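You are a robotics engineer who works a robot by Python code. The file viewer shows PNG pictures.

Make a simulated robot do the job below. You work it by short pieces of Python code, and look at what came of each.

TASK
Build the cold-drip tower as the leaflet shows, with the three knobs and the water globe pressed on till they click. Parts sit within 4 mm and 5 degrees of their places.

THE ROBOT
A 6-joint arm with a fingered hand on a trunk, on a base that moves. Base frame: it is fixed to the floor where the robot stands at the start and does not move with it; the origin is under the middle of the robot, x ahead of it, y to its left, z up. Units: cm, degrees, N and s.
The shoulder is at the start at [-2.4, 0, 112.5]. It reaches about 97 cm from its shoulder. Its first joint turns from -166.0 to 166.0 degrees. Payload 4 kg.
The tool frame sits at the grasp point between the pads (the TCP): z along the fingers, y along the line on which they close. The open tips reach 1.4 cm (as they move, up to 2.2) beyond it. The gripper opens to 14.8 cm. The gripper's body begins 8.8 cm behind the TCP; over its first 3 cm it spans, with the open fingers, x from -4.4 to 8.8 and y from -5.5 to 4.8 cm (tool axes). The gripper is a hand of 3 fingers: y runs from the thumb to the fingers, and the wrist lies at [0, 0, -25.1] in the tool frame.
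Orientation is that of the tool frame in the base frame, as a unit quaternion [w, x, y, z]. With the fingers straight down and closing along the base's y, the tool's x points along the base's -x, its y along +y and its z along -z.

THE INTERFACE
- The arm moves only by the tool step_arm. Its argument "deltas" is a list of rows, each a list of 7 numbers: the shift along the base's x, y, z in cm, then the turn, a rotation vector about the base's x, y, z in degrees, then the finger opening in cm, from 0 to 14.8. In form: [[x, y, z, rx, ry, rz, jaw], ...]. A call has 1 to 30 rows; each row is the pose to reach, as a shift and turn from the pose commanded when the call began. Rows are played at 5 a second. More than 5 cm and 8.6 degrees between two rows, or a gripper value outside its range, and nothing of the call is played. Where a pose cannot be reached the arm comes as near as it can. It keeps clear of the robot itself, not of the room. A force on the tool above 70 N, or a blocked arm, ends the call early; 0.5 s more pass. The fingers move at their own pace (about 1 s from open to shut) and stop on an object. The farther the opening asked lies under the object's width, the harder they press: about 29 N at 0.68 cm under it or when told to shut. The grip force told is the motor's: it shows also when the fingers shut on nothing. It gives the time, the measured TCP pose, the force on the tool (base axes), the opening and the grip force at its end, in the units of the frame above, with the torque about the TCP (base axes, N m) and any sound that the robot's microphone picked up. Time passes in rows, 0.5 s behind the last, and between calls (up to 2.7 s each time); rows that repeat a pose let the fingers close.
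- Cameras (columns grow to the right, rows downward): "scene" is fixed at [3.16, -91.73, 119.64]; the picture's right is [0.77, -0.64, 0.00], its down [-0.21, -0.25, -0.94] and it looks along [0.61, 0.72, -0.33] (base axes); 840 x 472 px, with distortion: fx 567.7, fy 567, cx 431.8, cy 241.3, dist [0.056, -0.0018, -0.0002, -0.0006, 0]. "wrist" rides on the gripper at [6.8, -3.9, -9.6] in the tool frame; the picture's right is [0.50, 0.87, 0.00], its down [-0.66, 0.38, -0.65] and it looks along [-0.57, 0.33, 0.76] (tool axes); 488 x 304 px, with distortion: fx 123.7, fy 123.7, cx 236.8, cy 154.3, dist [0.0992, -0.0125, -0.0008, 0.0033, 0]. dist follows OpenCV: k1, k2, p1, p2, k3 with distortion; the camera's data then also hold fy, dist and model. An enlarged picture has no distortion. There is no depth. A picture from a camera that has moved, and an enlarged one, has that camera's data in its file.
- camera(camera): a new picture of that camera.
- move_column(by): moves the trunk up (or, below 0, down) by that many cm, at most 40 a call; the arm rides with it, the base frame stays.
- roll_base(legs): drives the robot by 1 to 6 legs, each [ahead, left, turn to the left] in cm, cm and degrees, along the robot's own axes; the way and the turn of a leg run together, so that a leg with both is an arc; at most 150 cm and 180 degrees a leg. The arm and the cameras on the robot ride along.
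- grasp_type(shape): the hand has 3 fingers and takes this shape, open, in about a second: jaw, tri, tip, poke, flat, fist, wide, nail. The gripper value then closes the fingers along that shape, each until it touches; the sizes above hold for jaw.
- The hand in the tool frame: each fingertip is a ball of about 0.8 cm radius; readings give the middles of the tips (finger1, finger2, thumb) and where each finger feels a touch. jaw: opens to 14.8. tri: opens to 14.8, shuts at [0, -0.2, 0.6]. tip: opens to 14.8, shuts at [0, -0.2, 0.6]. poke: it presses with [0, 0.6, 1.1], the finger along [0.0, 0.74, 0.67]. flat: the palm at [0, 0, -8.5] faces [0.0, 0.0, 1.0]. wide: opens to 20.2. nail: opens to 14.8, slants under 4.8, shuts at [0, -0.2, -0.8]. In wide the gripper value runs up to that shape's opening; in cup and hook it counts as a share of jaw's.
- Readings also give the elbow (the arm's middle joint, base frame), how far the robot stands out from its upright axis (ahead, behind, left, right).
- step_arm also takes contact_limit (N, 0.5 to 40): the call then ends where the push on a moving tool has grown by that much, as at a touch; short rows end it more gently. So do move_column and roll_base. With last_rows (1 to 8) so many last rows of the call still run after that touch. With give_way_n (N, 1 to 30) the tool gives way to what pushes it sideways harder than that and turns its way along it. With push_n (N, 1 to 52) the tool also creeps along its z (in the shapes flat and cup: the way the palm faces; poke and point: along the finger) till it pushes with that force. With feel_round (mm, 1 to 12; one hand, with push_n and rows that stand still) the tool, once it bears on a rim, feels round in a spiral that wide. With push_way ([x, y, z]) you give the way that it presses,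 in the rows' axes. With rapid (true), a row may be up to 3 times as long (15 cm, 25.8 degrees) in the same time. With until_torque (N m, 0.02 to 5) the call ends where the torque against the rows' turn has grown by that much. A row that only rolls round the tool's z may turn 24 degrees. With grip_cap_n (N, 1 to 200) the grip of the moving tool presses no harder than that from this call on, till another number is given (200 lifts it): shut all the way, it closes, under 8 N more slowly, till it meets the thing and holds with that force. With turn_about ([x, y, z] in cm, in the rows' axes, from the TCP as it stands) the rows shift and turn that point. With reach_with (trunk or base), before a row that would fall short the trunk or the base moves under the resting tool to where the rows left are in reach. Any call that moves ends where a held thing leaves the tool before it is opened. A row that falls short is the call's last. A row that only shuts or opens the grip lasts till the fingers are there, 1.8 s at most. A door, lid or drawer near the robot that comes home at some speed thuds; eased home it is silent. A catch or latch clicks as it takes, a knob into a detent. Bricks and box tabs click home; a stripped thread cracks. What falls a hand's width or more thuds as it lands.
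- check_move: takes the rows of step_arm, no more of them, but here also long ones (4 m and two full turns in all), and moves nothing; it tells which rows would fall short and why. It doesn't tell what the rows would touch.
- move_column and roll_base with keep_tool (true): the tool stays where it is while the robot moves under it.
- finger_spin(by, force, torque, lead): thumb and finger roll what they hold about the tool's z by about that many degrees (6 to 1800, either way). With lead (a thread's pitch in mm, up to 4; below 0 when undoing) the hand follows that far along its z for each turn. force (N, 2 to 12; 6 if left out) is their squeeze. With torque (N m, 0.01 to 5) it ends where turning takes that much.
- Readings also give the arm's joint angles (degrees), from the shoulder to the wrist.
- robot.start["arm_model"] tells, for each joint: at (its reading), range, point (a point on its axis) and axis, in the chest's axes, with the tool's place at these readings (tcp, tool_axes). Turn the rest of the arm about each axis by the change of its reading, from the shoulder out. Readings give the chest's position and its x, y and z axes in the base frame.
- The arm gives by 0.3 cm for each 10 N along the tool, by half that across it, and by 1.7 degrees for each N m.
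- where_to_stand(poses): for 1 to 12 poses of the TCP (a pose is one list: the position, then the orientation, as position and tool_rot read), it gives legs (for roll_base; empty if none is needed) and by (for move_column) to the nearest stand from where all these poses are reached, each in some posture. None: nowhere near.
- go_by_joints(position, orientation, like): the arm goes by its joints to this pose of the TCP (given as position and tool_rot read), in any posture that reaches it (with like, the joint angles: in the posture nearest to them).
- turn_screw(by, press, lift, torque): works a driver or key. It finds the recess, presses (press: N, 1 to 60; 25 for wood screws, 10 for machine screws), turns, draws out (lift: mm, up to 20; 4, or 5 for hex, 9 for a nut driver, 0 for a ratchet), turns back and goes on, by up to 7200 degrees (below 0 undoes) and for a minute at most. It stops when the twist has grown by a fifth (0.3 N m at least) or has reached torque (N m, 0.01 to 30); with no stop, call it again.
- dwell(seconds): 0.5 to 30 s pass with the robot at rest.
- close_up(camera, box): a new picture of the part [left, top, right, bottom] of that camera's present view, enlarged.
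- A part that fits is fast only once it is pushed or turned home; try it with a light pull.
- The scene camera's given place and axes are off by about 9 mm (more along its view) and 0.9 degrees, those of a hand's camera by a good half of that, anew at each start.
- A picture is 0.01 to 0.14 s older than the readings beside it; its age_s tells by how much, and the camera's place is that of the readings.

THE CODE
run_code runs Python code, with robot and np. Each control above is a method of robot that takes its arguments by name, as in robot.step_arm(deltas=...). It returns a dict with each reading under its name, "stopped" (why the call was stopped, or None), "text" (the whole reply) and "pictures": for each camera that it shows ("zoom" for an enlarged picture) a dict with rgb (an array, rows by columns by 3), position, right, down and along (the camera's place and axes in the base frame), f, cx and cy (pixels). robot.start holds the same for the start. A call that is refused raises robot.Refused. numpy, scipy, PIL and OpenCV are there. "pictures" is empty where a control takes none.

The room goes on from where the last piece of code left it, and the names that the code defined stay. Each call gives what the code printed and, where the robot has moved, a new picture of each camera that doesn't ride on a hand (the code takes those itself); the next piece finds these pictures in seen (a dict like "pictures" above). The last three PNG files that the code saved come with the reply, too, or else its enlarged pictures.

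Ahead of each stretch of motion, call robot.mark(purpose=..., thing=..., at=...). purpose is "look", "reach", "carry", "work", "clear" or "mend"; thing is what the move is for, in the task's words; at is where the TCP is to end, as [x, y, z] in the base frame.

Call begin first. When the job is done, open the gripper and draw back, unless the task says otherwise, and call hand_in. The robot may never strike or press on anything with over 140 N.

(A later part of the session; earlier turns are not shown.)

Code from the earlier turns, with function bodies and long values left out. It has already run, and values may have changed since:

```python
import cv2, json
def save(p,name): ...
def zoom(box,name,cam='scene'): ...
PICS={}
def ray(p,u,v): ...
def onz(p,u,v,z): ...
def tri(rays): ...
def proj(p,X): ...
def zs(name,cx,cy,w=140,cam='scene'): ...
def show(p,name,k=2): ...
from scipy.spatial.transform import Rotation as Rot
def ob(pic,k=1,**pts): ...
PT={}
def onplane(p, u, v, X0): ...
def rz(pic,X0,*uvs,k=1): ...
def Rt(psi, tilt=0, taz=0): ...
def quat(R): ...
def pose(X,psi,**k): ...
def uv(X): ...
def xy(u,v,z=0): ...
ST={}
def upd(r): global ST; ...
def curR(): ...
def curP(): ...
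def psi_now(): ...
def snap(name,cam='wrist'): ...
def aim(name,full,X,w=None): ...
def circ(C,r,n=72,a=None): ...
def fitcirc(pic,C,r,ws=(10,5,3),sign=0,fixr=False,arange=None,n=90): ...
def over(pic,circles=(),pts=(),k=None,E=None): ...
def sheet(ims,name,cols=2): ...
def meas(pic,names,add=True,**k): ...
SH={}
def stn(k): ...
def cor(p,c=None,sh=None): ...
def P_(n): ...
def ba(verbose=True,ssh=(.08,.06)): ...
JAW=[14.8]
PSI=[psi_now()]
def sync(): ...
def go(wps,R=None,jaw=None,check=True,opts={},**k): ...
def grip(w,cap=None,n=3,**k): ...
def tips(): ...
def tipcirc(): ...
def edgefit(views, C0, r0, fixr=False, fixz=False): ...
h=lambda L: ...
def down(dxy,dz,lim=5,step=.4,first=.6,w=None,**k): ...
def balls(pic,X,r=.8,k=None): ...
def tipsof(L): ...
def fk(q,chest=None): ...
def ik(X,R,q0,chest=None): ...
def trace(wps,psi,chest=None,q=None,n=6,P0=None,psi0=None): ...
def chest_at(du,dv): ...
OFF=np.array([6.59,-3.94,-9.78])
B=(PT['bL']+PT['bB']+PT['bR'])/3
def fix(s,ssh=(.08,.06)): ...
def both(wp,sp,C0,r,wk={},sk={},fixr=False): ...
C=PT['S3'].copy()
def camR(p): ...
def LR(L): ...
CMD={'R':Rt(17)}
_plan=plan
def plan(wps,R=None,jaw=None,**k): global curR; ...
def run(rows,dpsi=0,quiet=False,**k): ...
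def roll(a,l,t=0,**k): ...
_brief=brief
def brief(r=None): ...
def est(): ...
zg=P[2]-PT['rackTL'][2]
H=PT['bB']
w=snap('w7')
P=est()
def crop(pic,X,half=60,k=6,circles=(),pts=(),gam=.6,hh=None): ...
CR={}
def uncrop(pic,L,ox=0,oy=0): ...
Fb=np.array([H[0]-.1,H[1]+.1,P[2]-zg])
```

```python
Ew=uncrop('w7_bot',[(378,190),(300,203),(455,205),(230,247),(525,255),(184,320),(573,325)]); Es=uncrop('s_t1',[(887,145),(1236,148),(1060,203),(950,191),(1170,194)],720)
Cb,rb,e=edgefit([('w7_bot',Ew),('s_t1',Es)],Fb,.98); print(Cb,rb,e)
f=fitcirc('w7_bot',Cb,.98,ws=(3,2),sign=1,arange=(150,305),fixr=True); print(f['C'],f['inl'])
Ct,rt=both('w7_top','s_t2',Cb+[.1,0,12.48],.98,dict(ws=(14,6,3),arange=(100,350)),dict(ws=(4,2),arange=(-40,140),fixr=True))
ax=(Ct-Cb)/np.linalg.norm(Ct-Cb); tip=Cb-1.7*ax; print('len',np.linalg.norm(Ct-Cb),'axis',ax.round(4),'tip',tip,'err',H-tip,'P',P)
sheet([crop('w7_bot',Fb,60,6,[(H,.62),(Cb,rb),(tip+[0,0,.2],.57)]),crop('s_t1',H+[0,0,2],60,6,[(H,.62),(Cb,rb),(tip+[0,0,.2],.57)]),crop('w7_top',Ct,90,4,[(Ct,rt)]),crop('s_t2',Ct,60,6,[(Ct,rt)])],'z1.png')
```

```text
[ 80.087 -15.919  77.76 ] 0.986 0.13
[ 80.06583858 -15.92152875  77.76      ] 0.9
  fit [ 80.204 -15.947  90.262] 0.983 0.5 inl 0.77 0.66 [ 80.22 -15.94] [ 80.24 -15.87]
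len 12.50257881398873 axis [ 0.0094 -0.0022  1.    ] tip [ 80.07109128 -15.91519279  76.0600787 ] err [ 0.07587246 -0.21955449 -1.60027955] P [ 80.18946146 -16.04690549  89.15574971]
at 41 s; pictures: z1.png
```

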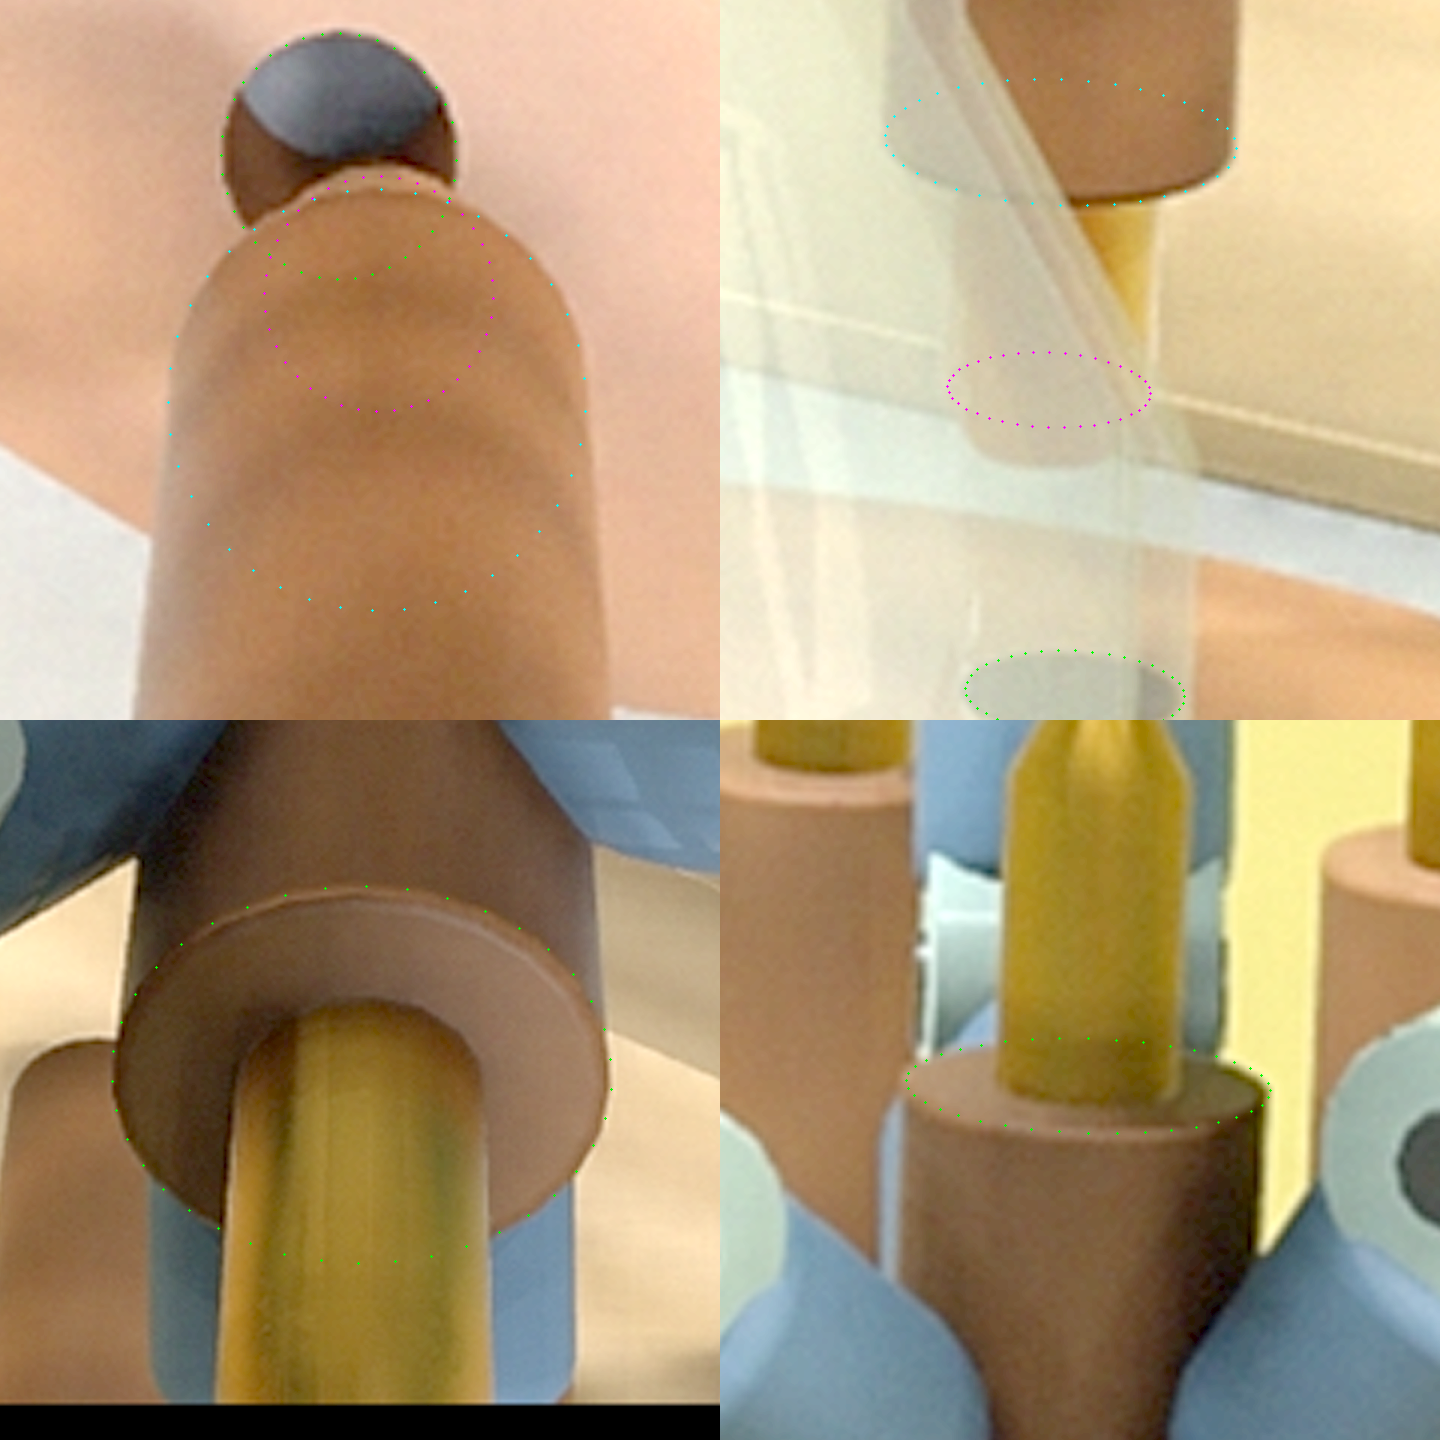

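```python
z0=est()[2]
down([.076,-.22],3.7,lim=5,first=.6,step=.45)
print('sank',z0-est()[2],est())
aim('s_t1','s0',H+[0,0,7],170); save(PICS['s_t1'],'z2.png')
```

```text
t 43.3 P [80.2, -16.31, 86.09] psi 17.0 zax [-0.003  0.004] F [-0.3, 0.5, 0.4] M [0.0, -0.02, -0.04] w 1.61 gf 12.1 stopped stopped in row 9: the force on the tool changed by as much as was asked; the commanded pose now lies on the row's line, as far along as the tool got
   touch : [[0.77, 0.56, 0.5], [-0.95, 0.51, 0.51], [-0.16, -0.94, 0.57]]
sank 3.132786587679732 [ 80.18189126 -16.34449745  86.02296312]
at 43 s; pictures: scene, z2.png
```

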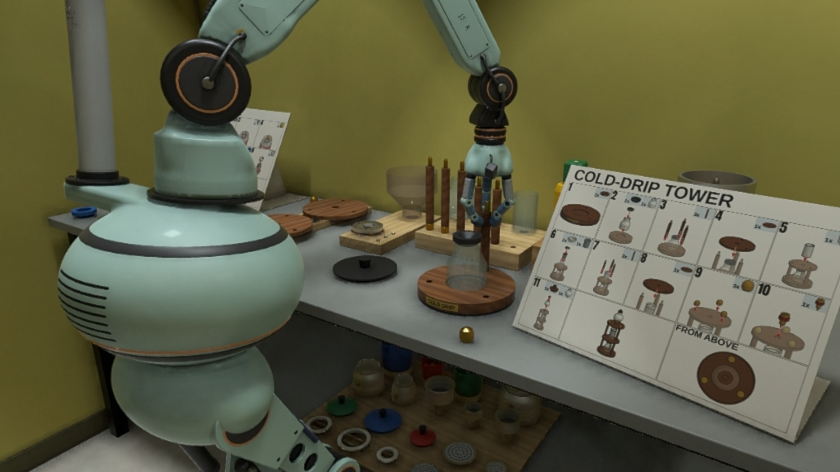

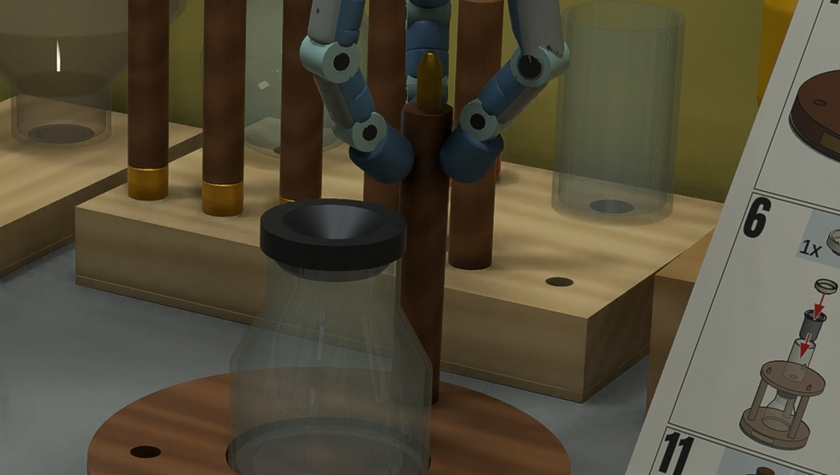

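```python
def release(thing,w,zup):
    P=curP(); robot.mark(purpose='clear',thing=thing,at=[float(P[0]),float(P[1]),float(zup)]); grip(w,n=2,quiet=True)
def close_at(T,w0,w,cap):
    d=np.array(T)-est(); d=np.clip(d,-.4,.4); d=[float(a) for a in d]
    print('trim',np.round(d,2))
    r=run([d+[0,0,0,w0],d+[0,0,0,w],d+[0,0,0,w],d+[0,0,0,w]],grip_cap_n=cap); print(ST['fingertips'],tipcirc(),est().round(2)); return r
P=est(); release('short post',3.7,93)
C=PT['S2'].copy(); T=np.array([C[0],C[1]-.08,87.3])
robot.mark(purpose='reach',thing='short post',at=T.tolist())
go([[P[0],P[1],94.5],[T[0],T[1],94.5],T],17,3.6,blend=2.5,P0=P,vmax=3.2,acc=.9)
close_at(T,3.0,.8,12)
aim('s_t1','s0',C+[0,0,-2],230); save(PICS['s_t1'],'z1.png')
```

```text
t 47.9 P [91.25, -8.48, 87.31] psi 16.9 zax [-0.     0.002] F [-0.4, -0.1, 0.4] M [0.01, 0.0, 0.0] w 3.56 gf 0.1 stopped None
trim [-0.   -0.1   0.03]
t 49.3 P [91.22, -8.59, 87.32] psi 16.9 zax [0.002 0.002] F [-0.1, -0.8, 0.1] M [0.0, -0.01, -0.02] w 1.88 gf 12.0 stopped None
   mean force : [0.1, -0.31, 0.4]
   touch : [[1.03, 0.56, 0.52], [-0.85, 0.37, 0.44], [0.16, -0.99, 0.46]]
[[1.42, 0.8, 0.47], [-1.25, 0.64, 0.46], [-0.06, -1.47, 0.51]] (array([0.13, 0.03]), 1.51, array([0.47, 0.46, 0.51])) [91.17 -8.57 87.3 ]
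at 49 s; pictures: scene, z1.png
```

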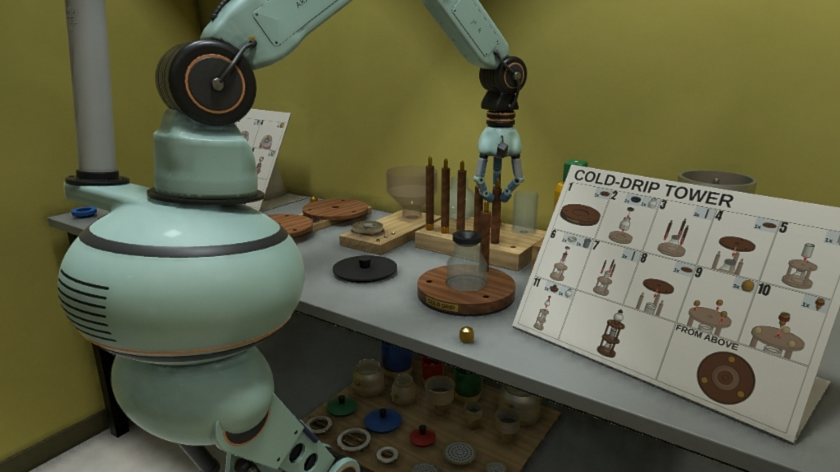

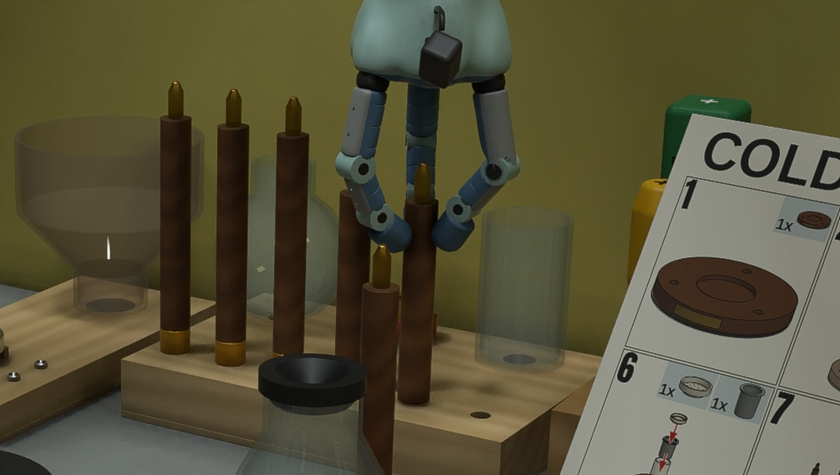

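```python
P=est(); H=PT['bR']; zg=11.42
robot.mark(purpose='carry',thing='short post',at=[float(H[0]),float(H[1]),float(H[2]+zg)])
go([[P[0],P[1],P[2]+6.5],[85,-20,P[2]+6.5],[75,-25.2,93],[H[0]+.05,H[1]-.1,91.5],[H[0]+.05,H[1]-.1,H[2]+zg+3.0]],17,blend=4,P0=P,vmax=3.2,acc=.8)
def postlook(st,hole,others,zg,L=12.5):
    global P,Cb,Ct
    H=PT[hole]; w=snap(st); P=est()
    aim(st+'_top',st,P-[0,0,1]); aim(st+'_bot',st,H+[0,0,3]); aim('s_t1','s0',H+[0,0,3]); aim('s_t2','s0',P)
    meas(st+'_bot',[hole])
    for n in others: aim(st+'_'+n,st,PT[n]); meas(st+'_'+n,[n])
    fix(st)
    Fb=np.array([P[0],P[1]+.1,P[2]-zg])
    f=fitcirc(st+'_bot',Fb,.98,ws=(12,6,3),sign=1,arange=(150,305),fixr=True); Fb=f['C']
    Cb,rb=both(st+'_bot','s_t1',Fb,.98,dict(ws=(3,2),sign=1,arange=(140,315),fixr=True),dict(ws=(7,3,2),sign=1,arange=(140,315),fixr=True),fixr=True)
    Ct,rt=both(st+'_top','s_t2',np.array([P[0],P[1]+.1,Cb[2]+L]),.98,dict(ws=(14,6,3),arange=(100,350)),dict(ws=(4,2),arange=(-40,140),fixr=True))
    ax=(Ct-Cb)/np.linalg.norm(Ct-Cb); tip=Cb-1.7*ax; print('len %.2f'%np.linalg.norm(Ct-Cb),'axis',ax.round(4),'tip',tip.round(2),'err',(H-tip).round(2),'P',P.round(2))
    sheet([crop(st+'_bot',Fb,60,6,[(H,.62),(Cb,rb),(tip+[0,0,.2],.57)]),crop('s_t1',H+[0,0,2],60,6,[(H,.62),(Cb,rb),(tip+[0,0,.2],.57)]),crop(st+'_top',Ct,90,4,[(Ct,rt)]),crop('s_t2',Ct,60,6,[(Ct,rt)])],'z1.png')
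    return H-tip
err=postlook('w8','bR',['bL'],zg)
```

```text
t 53.2 P [71.63, -25.54, 88.93] psi 17.0 zax [-0.001 -0.004] F [0.5, 0.2, -0.3] M [0.02, -0.01, 0.0] w 1.88 gf 11.5 stopped None
   touch : [[1.08, 0.52, 0.51], [-0.77, 0.32, 0.48], [0.1, -0.98, 0.47]]
w8_bot bR d [-0.06 -0.07] r 0.64 inl 0.48
w8_bL bL d [-0.08 -0.09] r 0.61 inl 0.92
w8 shift [ 0.06  0.05  0.04  0.02 -0.01 -0.01] res 0.3
  fit [ 71.565 -25.448  77.611] 0.98 0.29 inl 0.76 0.71 [ 71.59 -25.43] [ 71.71 -25.28]
  fit [ 71.679 -25.445  90.097] 1.003 0.75 inl 0.74 0.57 [ 71.67 -25.46] [ 71.59 -25.44]
len 12.49 axis [9.1e-03 2.0e-04 1.0e+00] tip [ 71.55 -25.45  75.91] err [ 0.07  0.2  -1.44] P [ 71.68 -25.52  88.94]
at 53 s; pictures: scene, z1.png
```

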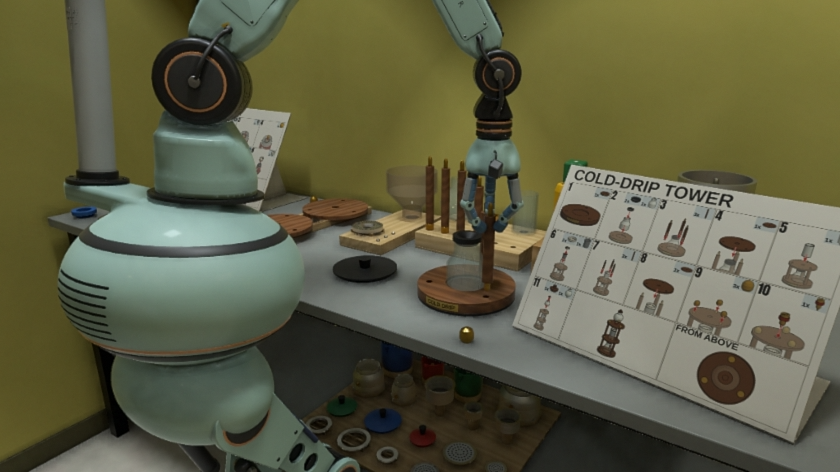

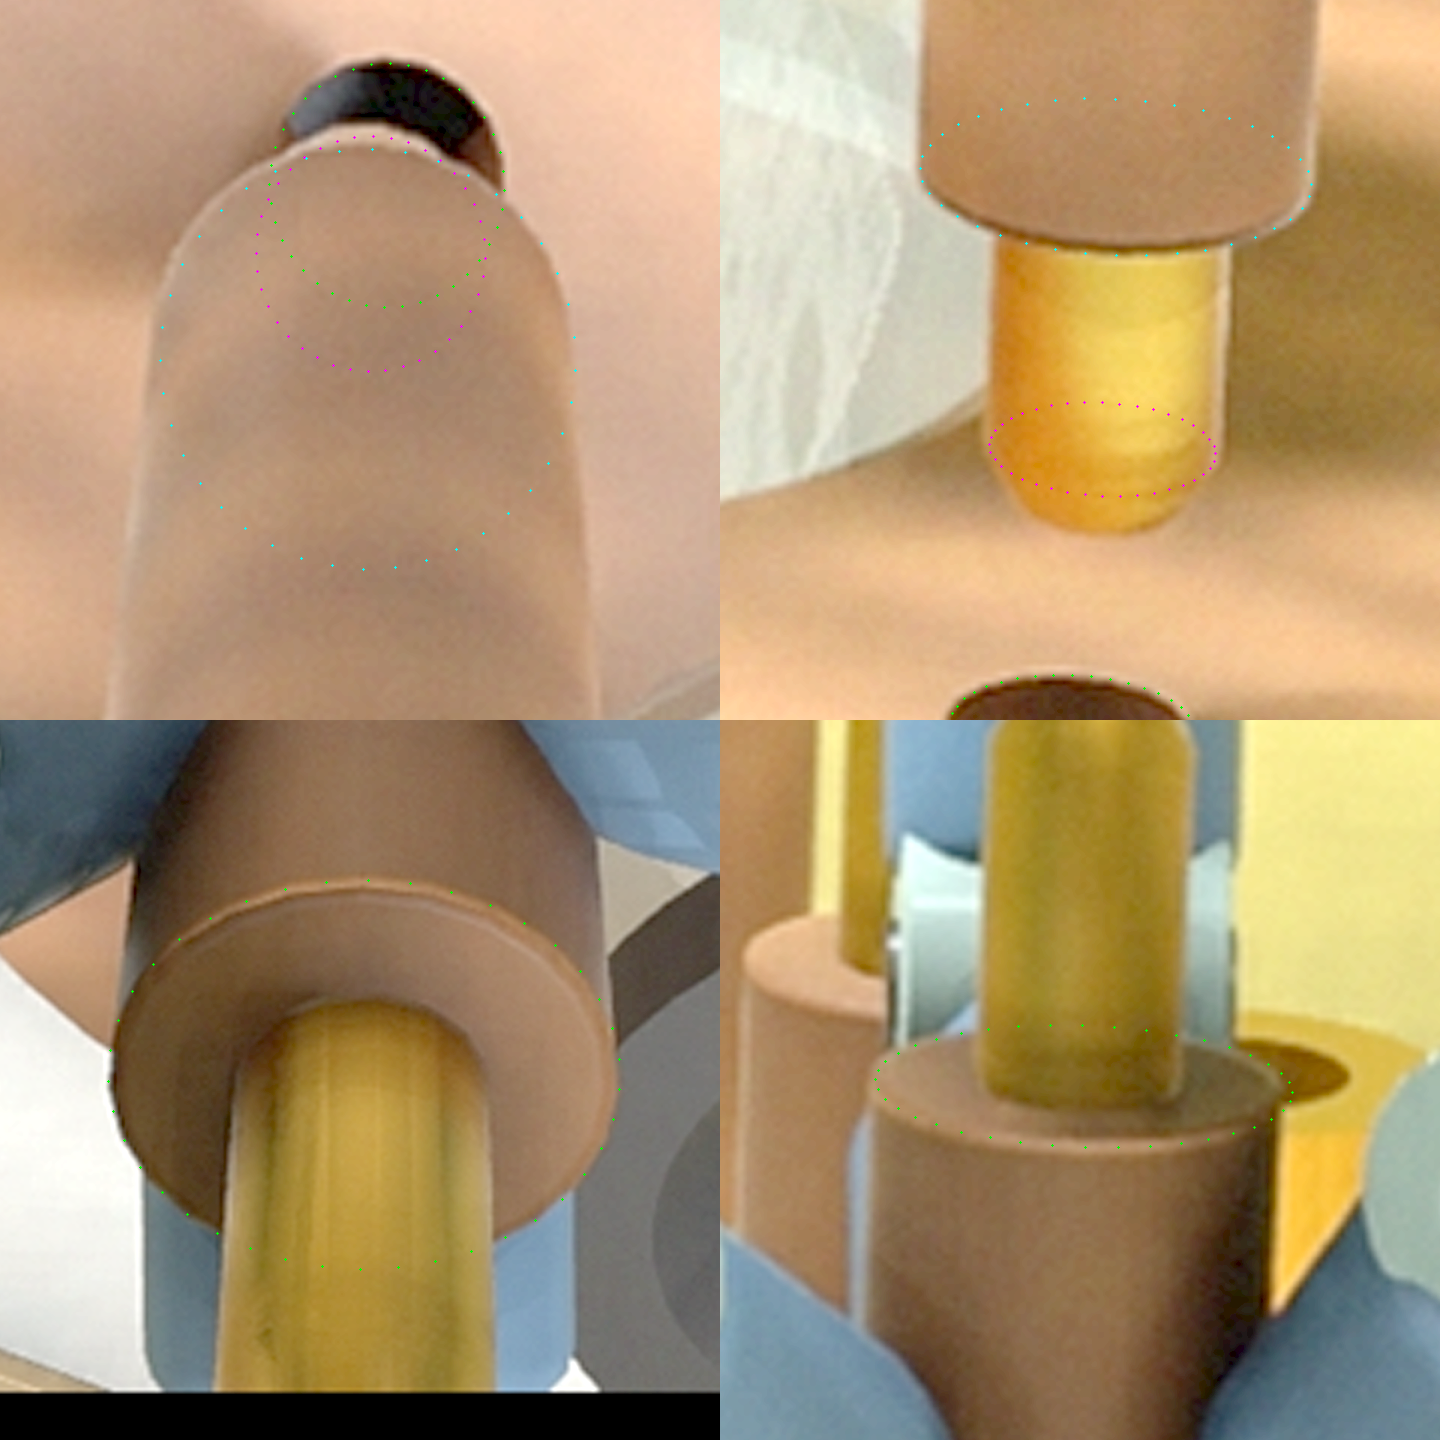

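```python
z0=est()[2]
down([.05,.19],3.55,lim=5,first=.6,step=.45)
print('sank',z0-est()[2],est())
aim('s_t1','s0',H+[0,0,7],170); save(PICS['s_t1'],'z2.png')
```

```text
t 55.6 P [71.85, -25.27, 85.82] psi 17.0 zax [-0.001 -0.006] F [0.3, 0.3, 2.0] M [-0.01, 0.01, 0.0] w 1.9 gf 12.1 stopped stopped in row 9: the force on the tool changed by as much as was asked; the commanded pose now lies on the row's line, as far along as the tool got
   touch : [[1.03, 0.47, 0.45], [-0.8, 0.38, 0.56], [0.13, -0.99, 0.46]]
sank 3.0899603401980613 [ 71.79915455 -25.23516407  85.8493016 ]
at 56 s; pictures: scene, z2.png
```

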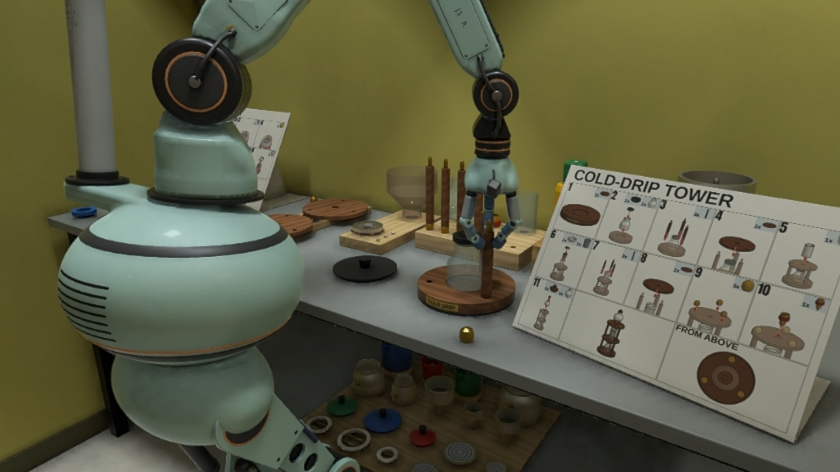

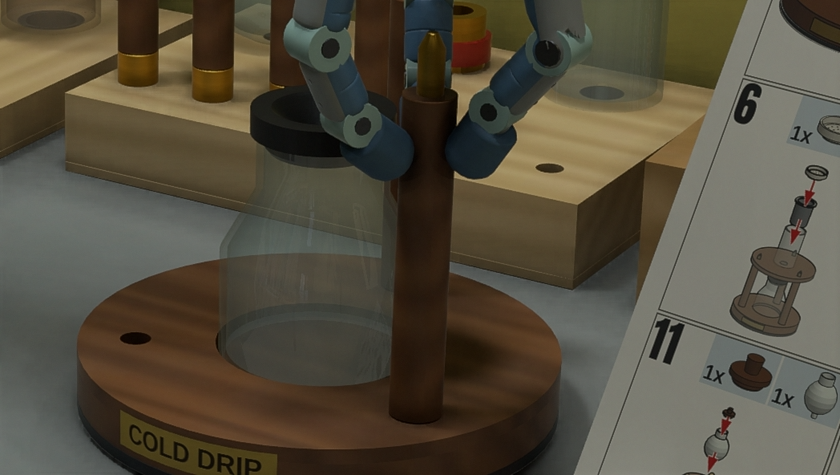

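```python
P=est(); release('short post',3.7,93)
C=PT['S1'].copy(); T=np.array([C[0],C[1]-.08,87.3])
robot.mark(purpose='reach',thing='short post',at=T.tolist())
go([[P[0],P[1],94.5],[T[0],T[1],96],T],17,3.6,blend=2.5,P0=P,vmax=3.6,acc=.9)
close_at(T,3.0,.8,12)
aim('s_t1','s0',C+[0,0,-2],230); save(PICS['s_t1'],'z1.png')
```

```text
t 61.1 P [89.87, -4.12, 87.2] psi 16.9 zax [ 0.002 -0.002] F [-0.3, -0.1, 0.4] M [-0.01, 0.01, 0.0] w 3.65 gf 0.0 stopped None
trim [ 0.17 -0.05  0.08]
t 62.6 P [90.12, -4.17, 87.28] psi 16.9 zax [ 0.002 -0.002] F [0.1, 0.5, 1.1] M [-0.02, 0.03, -0.01] w 1.81 gf 11.8 stopped None
   mean force : [0.01, 0.18, -0.12]
   touch : [[0.85, 0.52, 0.5], [-0.76, 0.34, 0.49], [0.03, -1.03, 0.53]]
[[1.4, 0.76, 0.51], [-1.18, 0.79, 0.54], [0.04, -1.45, 0.44]] (array([0.1 , 0.04]), 1.49, array([0.51, 0.54, 0.44])) [90.08 -4.28 87.26]
at 63 s; pictures: scene, z1.png
```

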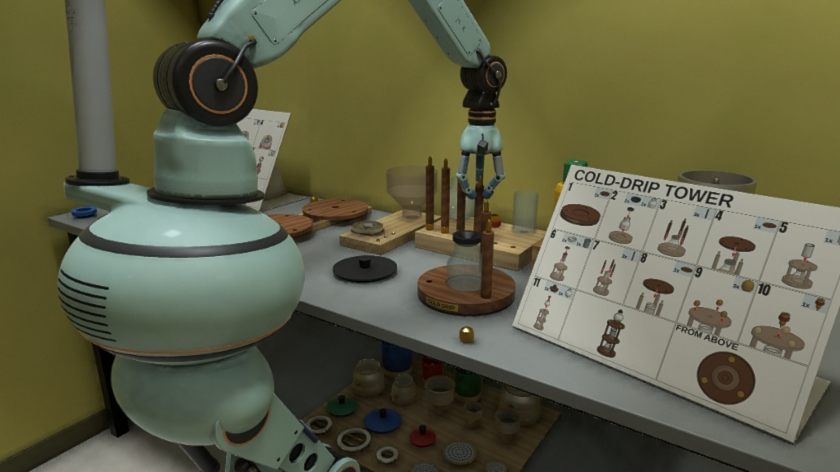

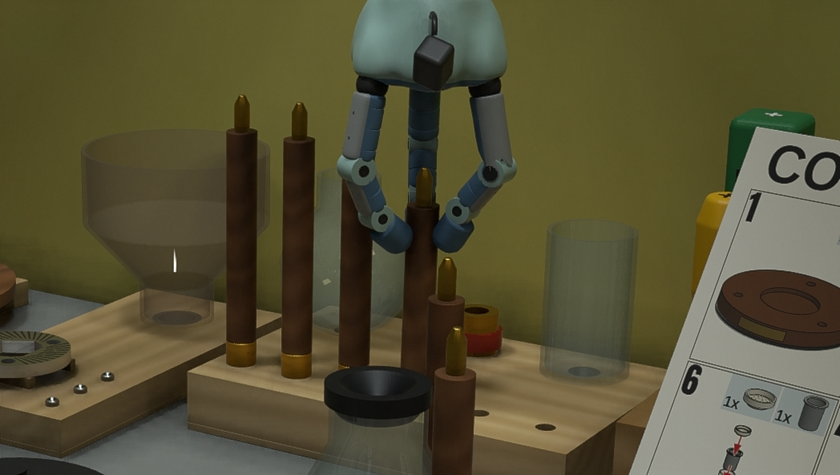

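```python
P=est(); H=PT['bL']; zg=11.35
robot.mark(purpose='carry',thing='short post',at=[float(H[0]),float(H[1]),float(H[2]+zg)])
go([[P[0],P[1],P[2]+8],[74,-9.5,94],[H[0]+.1,H[1]-.05,92],[H[0]+.1,H[1]-.05,H[2]+zg+3.0]],17,blend=2.5,P0=P,vmax=3.2,acc=.8)
err=postlook('w9','bL',['p1','p1c'],zg)
```

```text
t 66.6 P [68.21, -13.31, 88.83] psi 16.9 zax [ 0.002 -0.002] F [-0.2, 0.9, -0.4] M [-0.01, -0.01, -0.02] w 1.82 gf 12.1 stopped None
   touch : [[0.92, 0.43, 0.5], [-0.68, 0.59, 0.59], [0.13, -0.96, 0.55]]
w9_bot bL d [-0.05 -0.02] r 0.62 inl 0.66
w9_p1 p1 d [-0.05  0.13] r 1.06 inl 1.00
w9_p1c p1c d [-0.06  0.09] r 0.53 inl 1.00
w9 shift [ 0.05  0.04 -0.04 -0.02 -0.01 -0.  ] res 0.3
  fit [ 68.019 -13.14   77.324] 0.98 0.25 inl 0.71 0.97 [ 67.99 -13.17] [ 67.81 -13.38]
  fit [ 68.045 -13.334  89.801] 0.996 0.52 inl 0.71 0.61 [ 68.03 -13.35] [ 67.99 -13.36]
len 12.48 axis [ 0.0021 -0.0155  0.9999] tip [ 68.02 -13.11  75.62] err [-0.03 -0.19 -1.16] P [ 68.12 -13.32  88.81]
at 67 s; pictures: scene, z1.png
```

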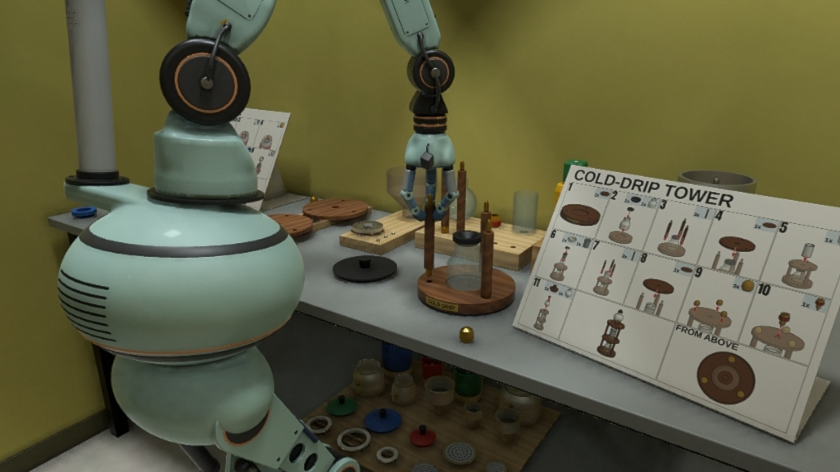

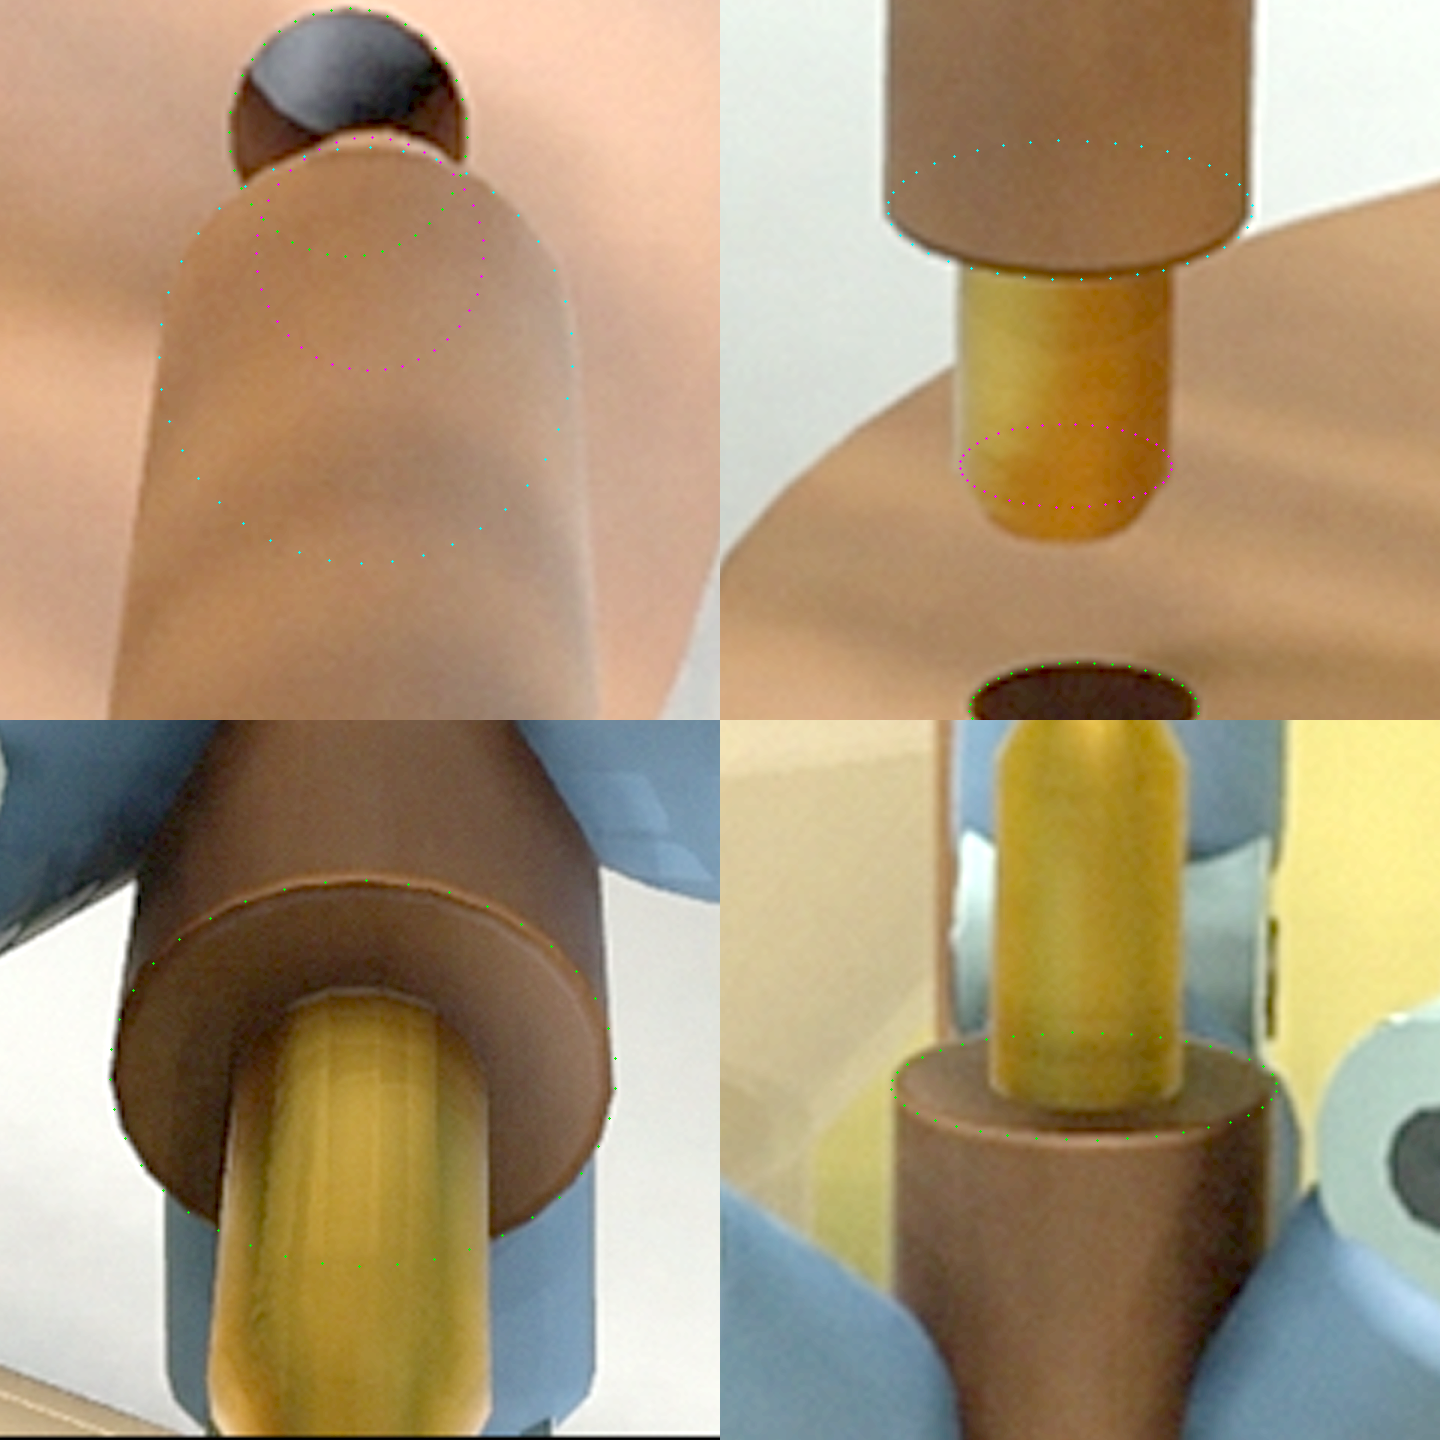

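```python
z0=est()[2]
down([-.02,-.17],3.3,lim=5,first=.55,step=.45)
print('sank',z0-est()[2],est())
aim('s_t1','s0',B+[0,0,7],170); save(PICS['s_t1'],'z2.png')
sc=P_('s_plates'); zt=PT['tcorner'][2]
for n,q,z in [('rail R near bottom',(161,411),zt),('rail R near top',(160,371),zt+1.8),('rail L near',(18,324),zt+1.8),('rail R far',(790,174),zt+1.8),('board corner',(612,393),zt)]: print(n,uv(onz(sc,*q,z)))
for n,q,z in [('rail R end a',(574,33),zt+1.8),('rail R end b',(607,40),zt+1.8),('rail L end a',(795,88),zt+1.8),('rail L end b',(821,95),zt+1.8)]: print(n,uv(onz(P_('w0_plates'),q[0]/2,q[1]/2,z)))
for n,q,z in [('scrap near',(583,160),zt+3),('scrap right',(839,85),zt+3),('scrap left',(492,100),zt+3)]: print(n,uv(onz(P_('s_knobs'),*q,z)))
print('leaflet2',uv(onz(sc,165,205,zt)),uv(onz(sc,433,123,zt)))
for n in ['p1','p2','basket','knobC','knobB','strainer','yellow','lid']: print(n,uv(PT[n]))
```

```text
t 69.0 P [68.19, -13.57, 86.0] psi 16.9 zax [ 0.002 -0.002] F [-0.2, 0.5, 0.5] M [0.02, -0.04, 0.01] w 1.86 gf 11.8 stopped stopped in row 9: the force on the tool changed by as much as was asked; the commanded pose now lies on the row's line, as far along as the tool got
   touch : [[0.93, 0.53, 0.52], [-0.72, 0.48, 0.51], [0.07, -0.98, 0.53]]
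sank 2.867808416630524 [ 68.12154409 -13.56352805  85.94082271]
rail R near bottom [60.1 14.9 71.7]
rail R near top [60.1 14.8 73.5]
rail L near [60.8 24.7 73.5]
rail R far [97.9 11.4 73.5]
board corner [72.3  0.6 71.7]
rail R end a [60.1 14.7 73.5]
rail R end b [60.2 15.9 73.5]
rail L end a [60.9 23.7 73.5]
rail L end b [61.  24.8 73.5]
scrap near [60.3 39.2 74.7]
scrap right [73.8 39.4 74.7]
scrap left [63.6 50.3 74.7]
leaflet2 [80.6 38.2 71.7] [99.6 38.2 71.7]
p1 [69.3 18.9 74.7]
p2 [89.1 17.  74.7]
basket [51.5  9.  78.1]
knobC [94.6 30.7 74.3]
knobB [51.8 28.8 74.3]
strainer [51.3 36.3 73.6]
yellow [52.4 43.4 74.4]
lid [53.5 -0.7 74.8]
at 69 s; pictures: scene, z2.png
```

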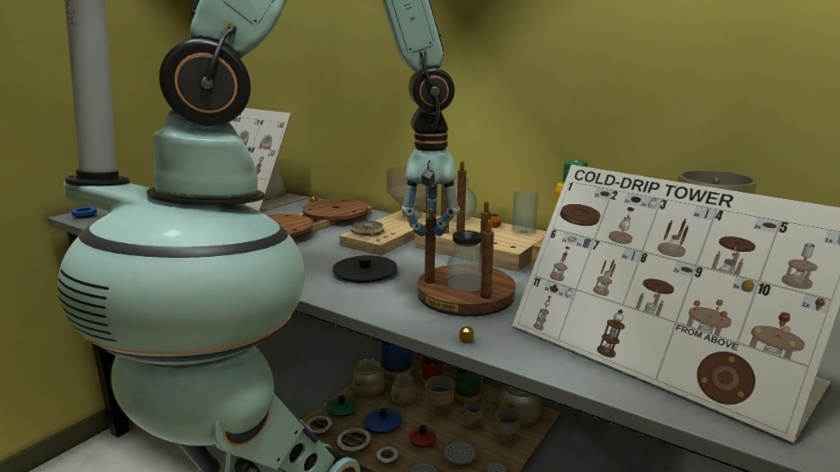

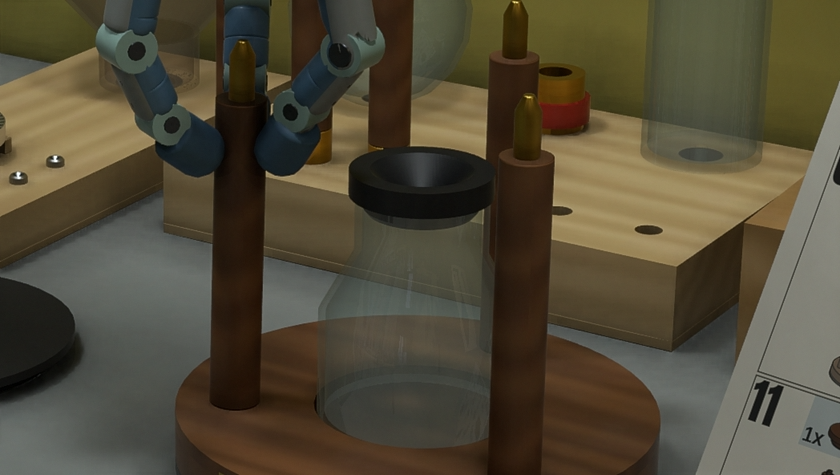

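```python
P=est(); release('short post',3.7,93)
C=PT['p1'].copy()
robot.mark(purpose='reach',thing='middle plate',at=[float(C[0]),float(C[1]),74.0])
go([[P[0],P[1],95],[C[0],C[1],90],[C[0],C[1],80]],42,14.8,blend=4,P0=P,rot_span=(.15,.85),jaw_span=(.2,.8))
r=upd(robot.grasp_type(shape='wide')); JAW[0]=20.2; brief(r); print(ST['fingertips'],tipcirc(),ST['joint angles'])
w=snap('w10'); show(w,'z1.png',3)
for n in ['p1','p1a','p1b','p1c']: aim('w10_'+n,'w10',PT[n]); 
aim('w10_p2','w10',PT['p2'])
ims=[meas('w10_'+n,[n]) for n in ['p1','p1a','p1b','p1c']]+[meas('w10_p2',['p2','p2a','p2b','p2c'],ws=(6,3,2))]
aim('s_t1','s0',C+[0,0,7],180); sheet(ims+[over('s_t1')],'z2.png')
aim('s_pins','s0',B+[0,0,11],140); save(PICS['s_pins'],'z3.png')
```

```text
t 75.0 P [60.77, 38.37, 79.99] psi 42.1 zax [ 0.004 -0.   ] F [0.7, 0.7, -0.7] M [0.02, 0.02, -0.01] w 14.78 gf 0.1 stopped None
t 75.9 P [60.77, 38.38, 80.01] psi 42.1 zax [ 0.004 -0.   ] F [0.0, 0.7, 0.3] M [-0.01, -0.02, 0.0] w 20.18 gf 0.1 stopped None
[[9.52, 5.54, -1.07], [-9.59, 5.55, -1.08], [0.02, -10.9, -1.47]] (array([-0.04,  0.1 ]), 11.0, array([-1.07, -1.08, -1.47])) [-39.2, 42.5, 0.0, 106.1, -11.4, 25.8, -65.9]
w10_p1 p1 d [ 0.03 -0.08] r 1.07 inl 0.92
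w10_p1a p1a d [ 0.05 -0.09] r 0.55 inl 0.97
w10_p1b p1b d [ 0.02 -0.11] r 0.54 inl 0.90
w10_p1c p1c d [ 0.02 -0.06] r 0.55 inl 0.98
w10_p2 p2 d [-0.02 -0.07] r 1.06 inl 0.92
w10_p2 p2a d [-0.01 -0.1 ] r 0.54 inl 0.77
w10_p2 p2b none
w10_p2 p2c none
at 76 s; pictures: scene, z1.png, z2.png, z3.png
```

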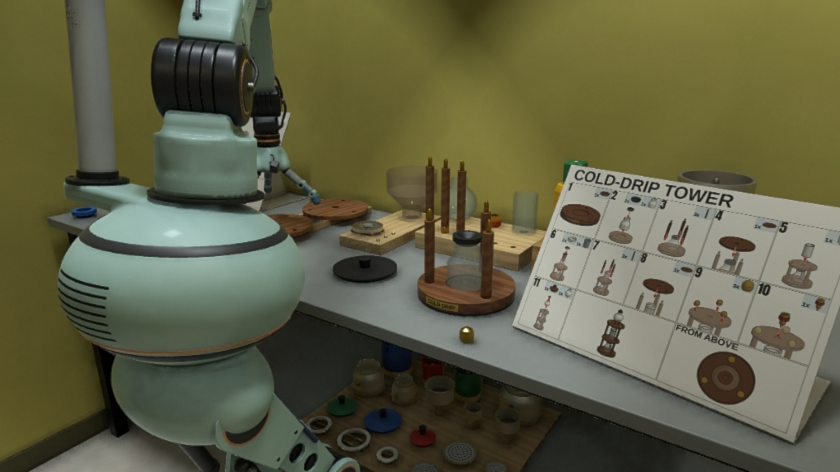

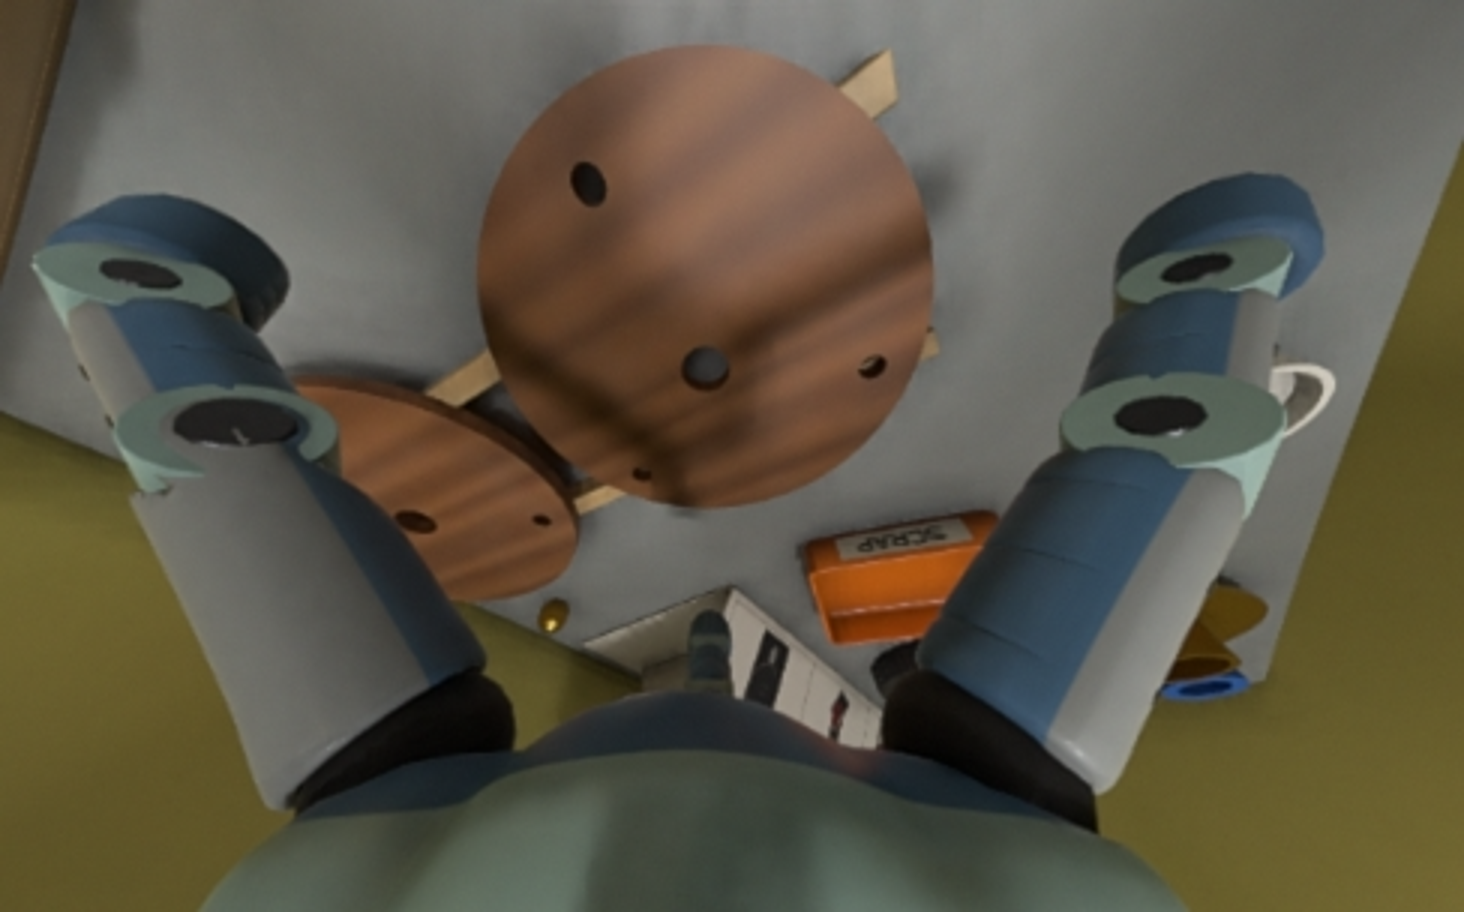

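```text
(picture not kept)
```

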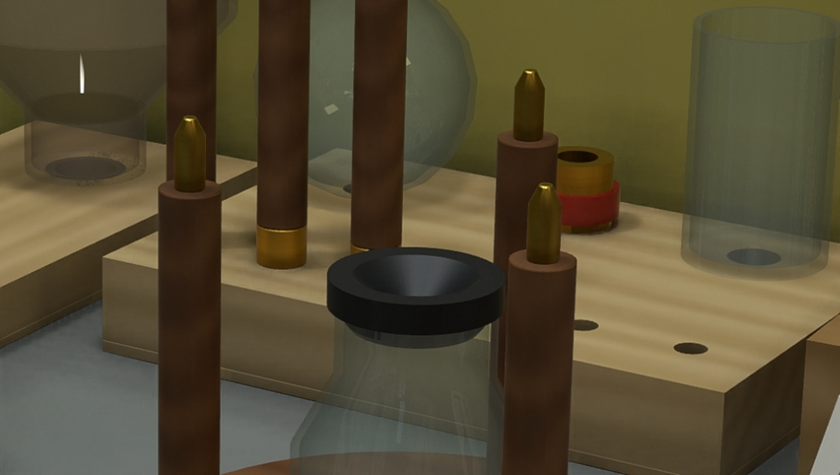

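```python
fix('w10'); P=est()
go([[C[0],C[1],74.0]],42,18.9,P0=P,vmax=1.6,jaw_span=(0,.7))
print(ST['fingertips'],tipcirc(),est(),tips().round(2))
w=snap('wt'); show(w,'z1.png',2)
aim('s_t1','s0',C+[6,-6,2],140); save(PICS['s_t1'],'z2.png')
```

```text
w10 shift [-0.03  0.05  0.05  0.01  0.01  0.01] res 0.7
t 77.9 P [60.64, 38.31, 74.1] psi 42.1 zax [ 0.004 -0.   ] F [0.7, 1.3, 0.5] M [0.01, 0.02, -0.05] w 18.73 gf 0.0 stopped None
[[8.7, 5.07, -0.7], [-8.82, 5.11, -0.71], [-0.02, -10.27, -0.77]] (array([-0.07, -0.09]), 10.18, array([-0.7 , -0.71, -0.77])) [60.65669648 38.25413846 74.05643507] [[50.78 36.24 74.76]
 [63.76 48.01 74.82]
 [67.54 30.7  74.9 ]]
at 78 s; pictures: scene, z1.png, z2.png
```

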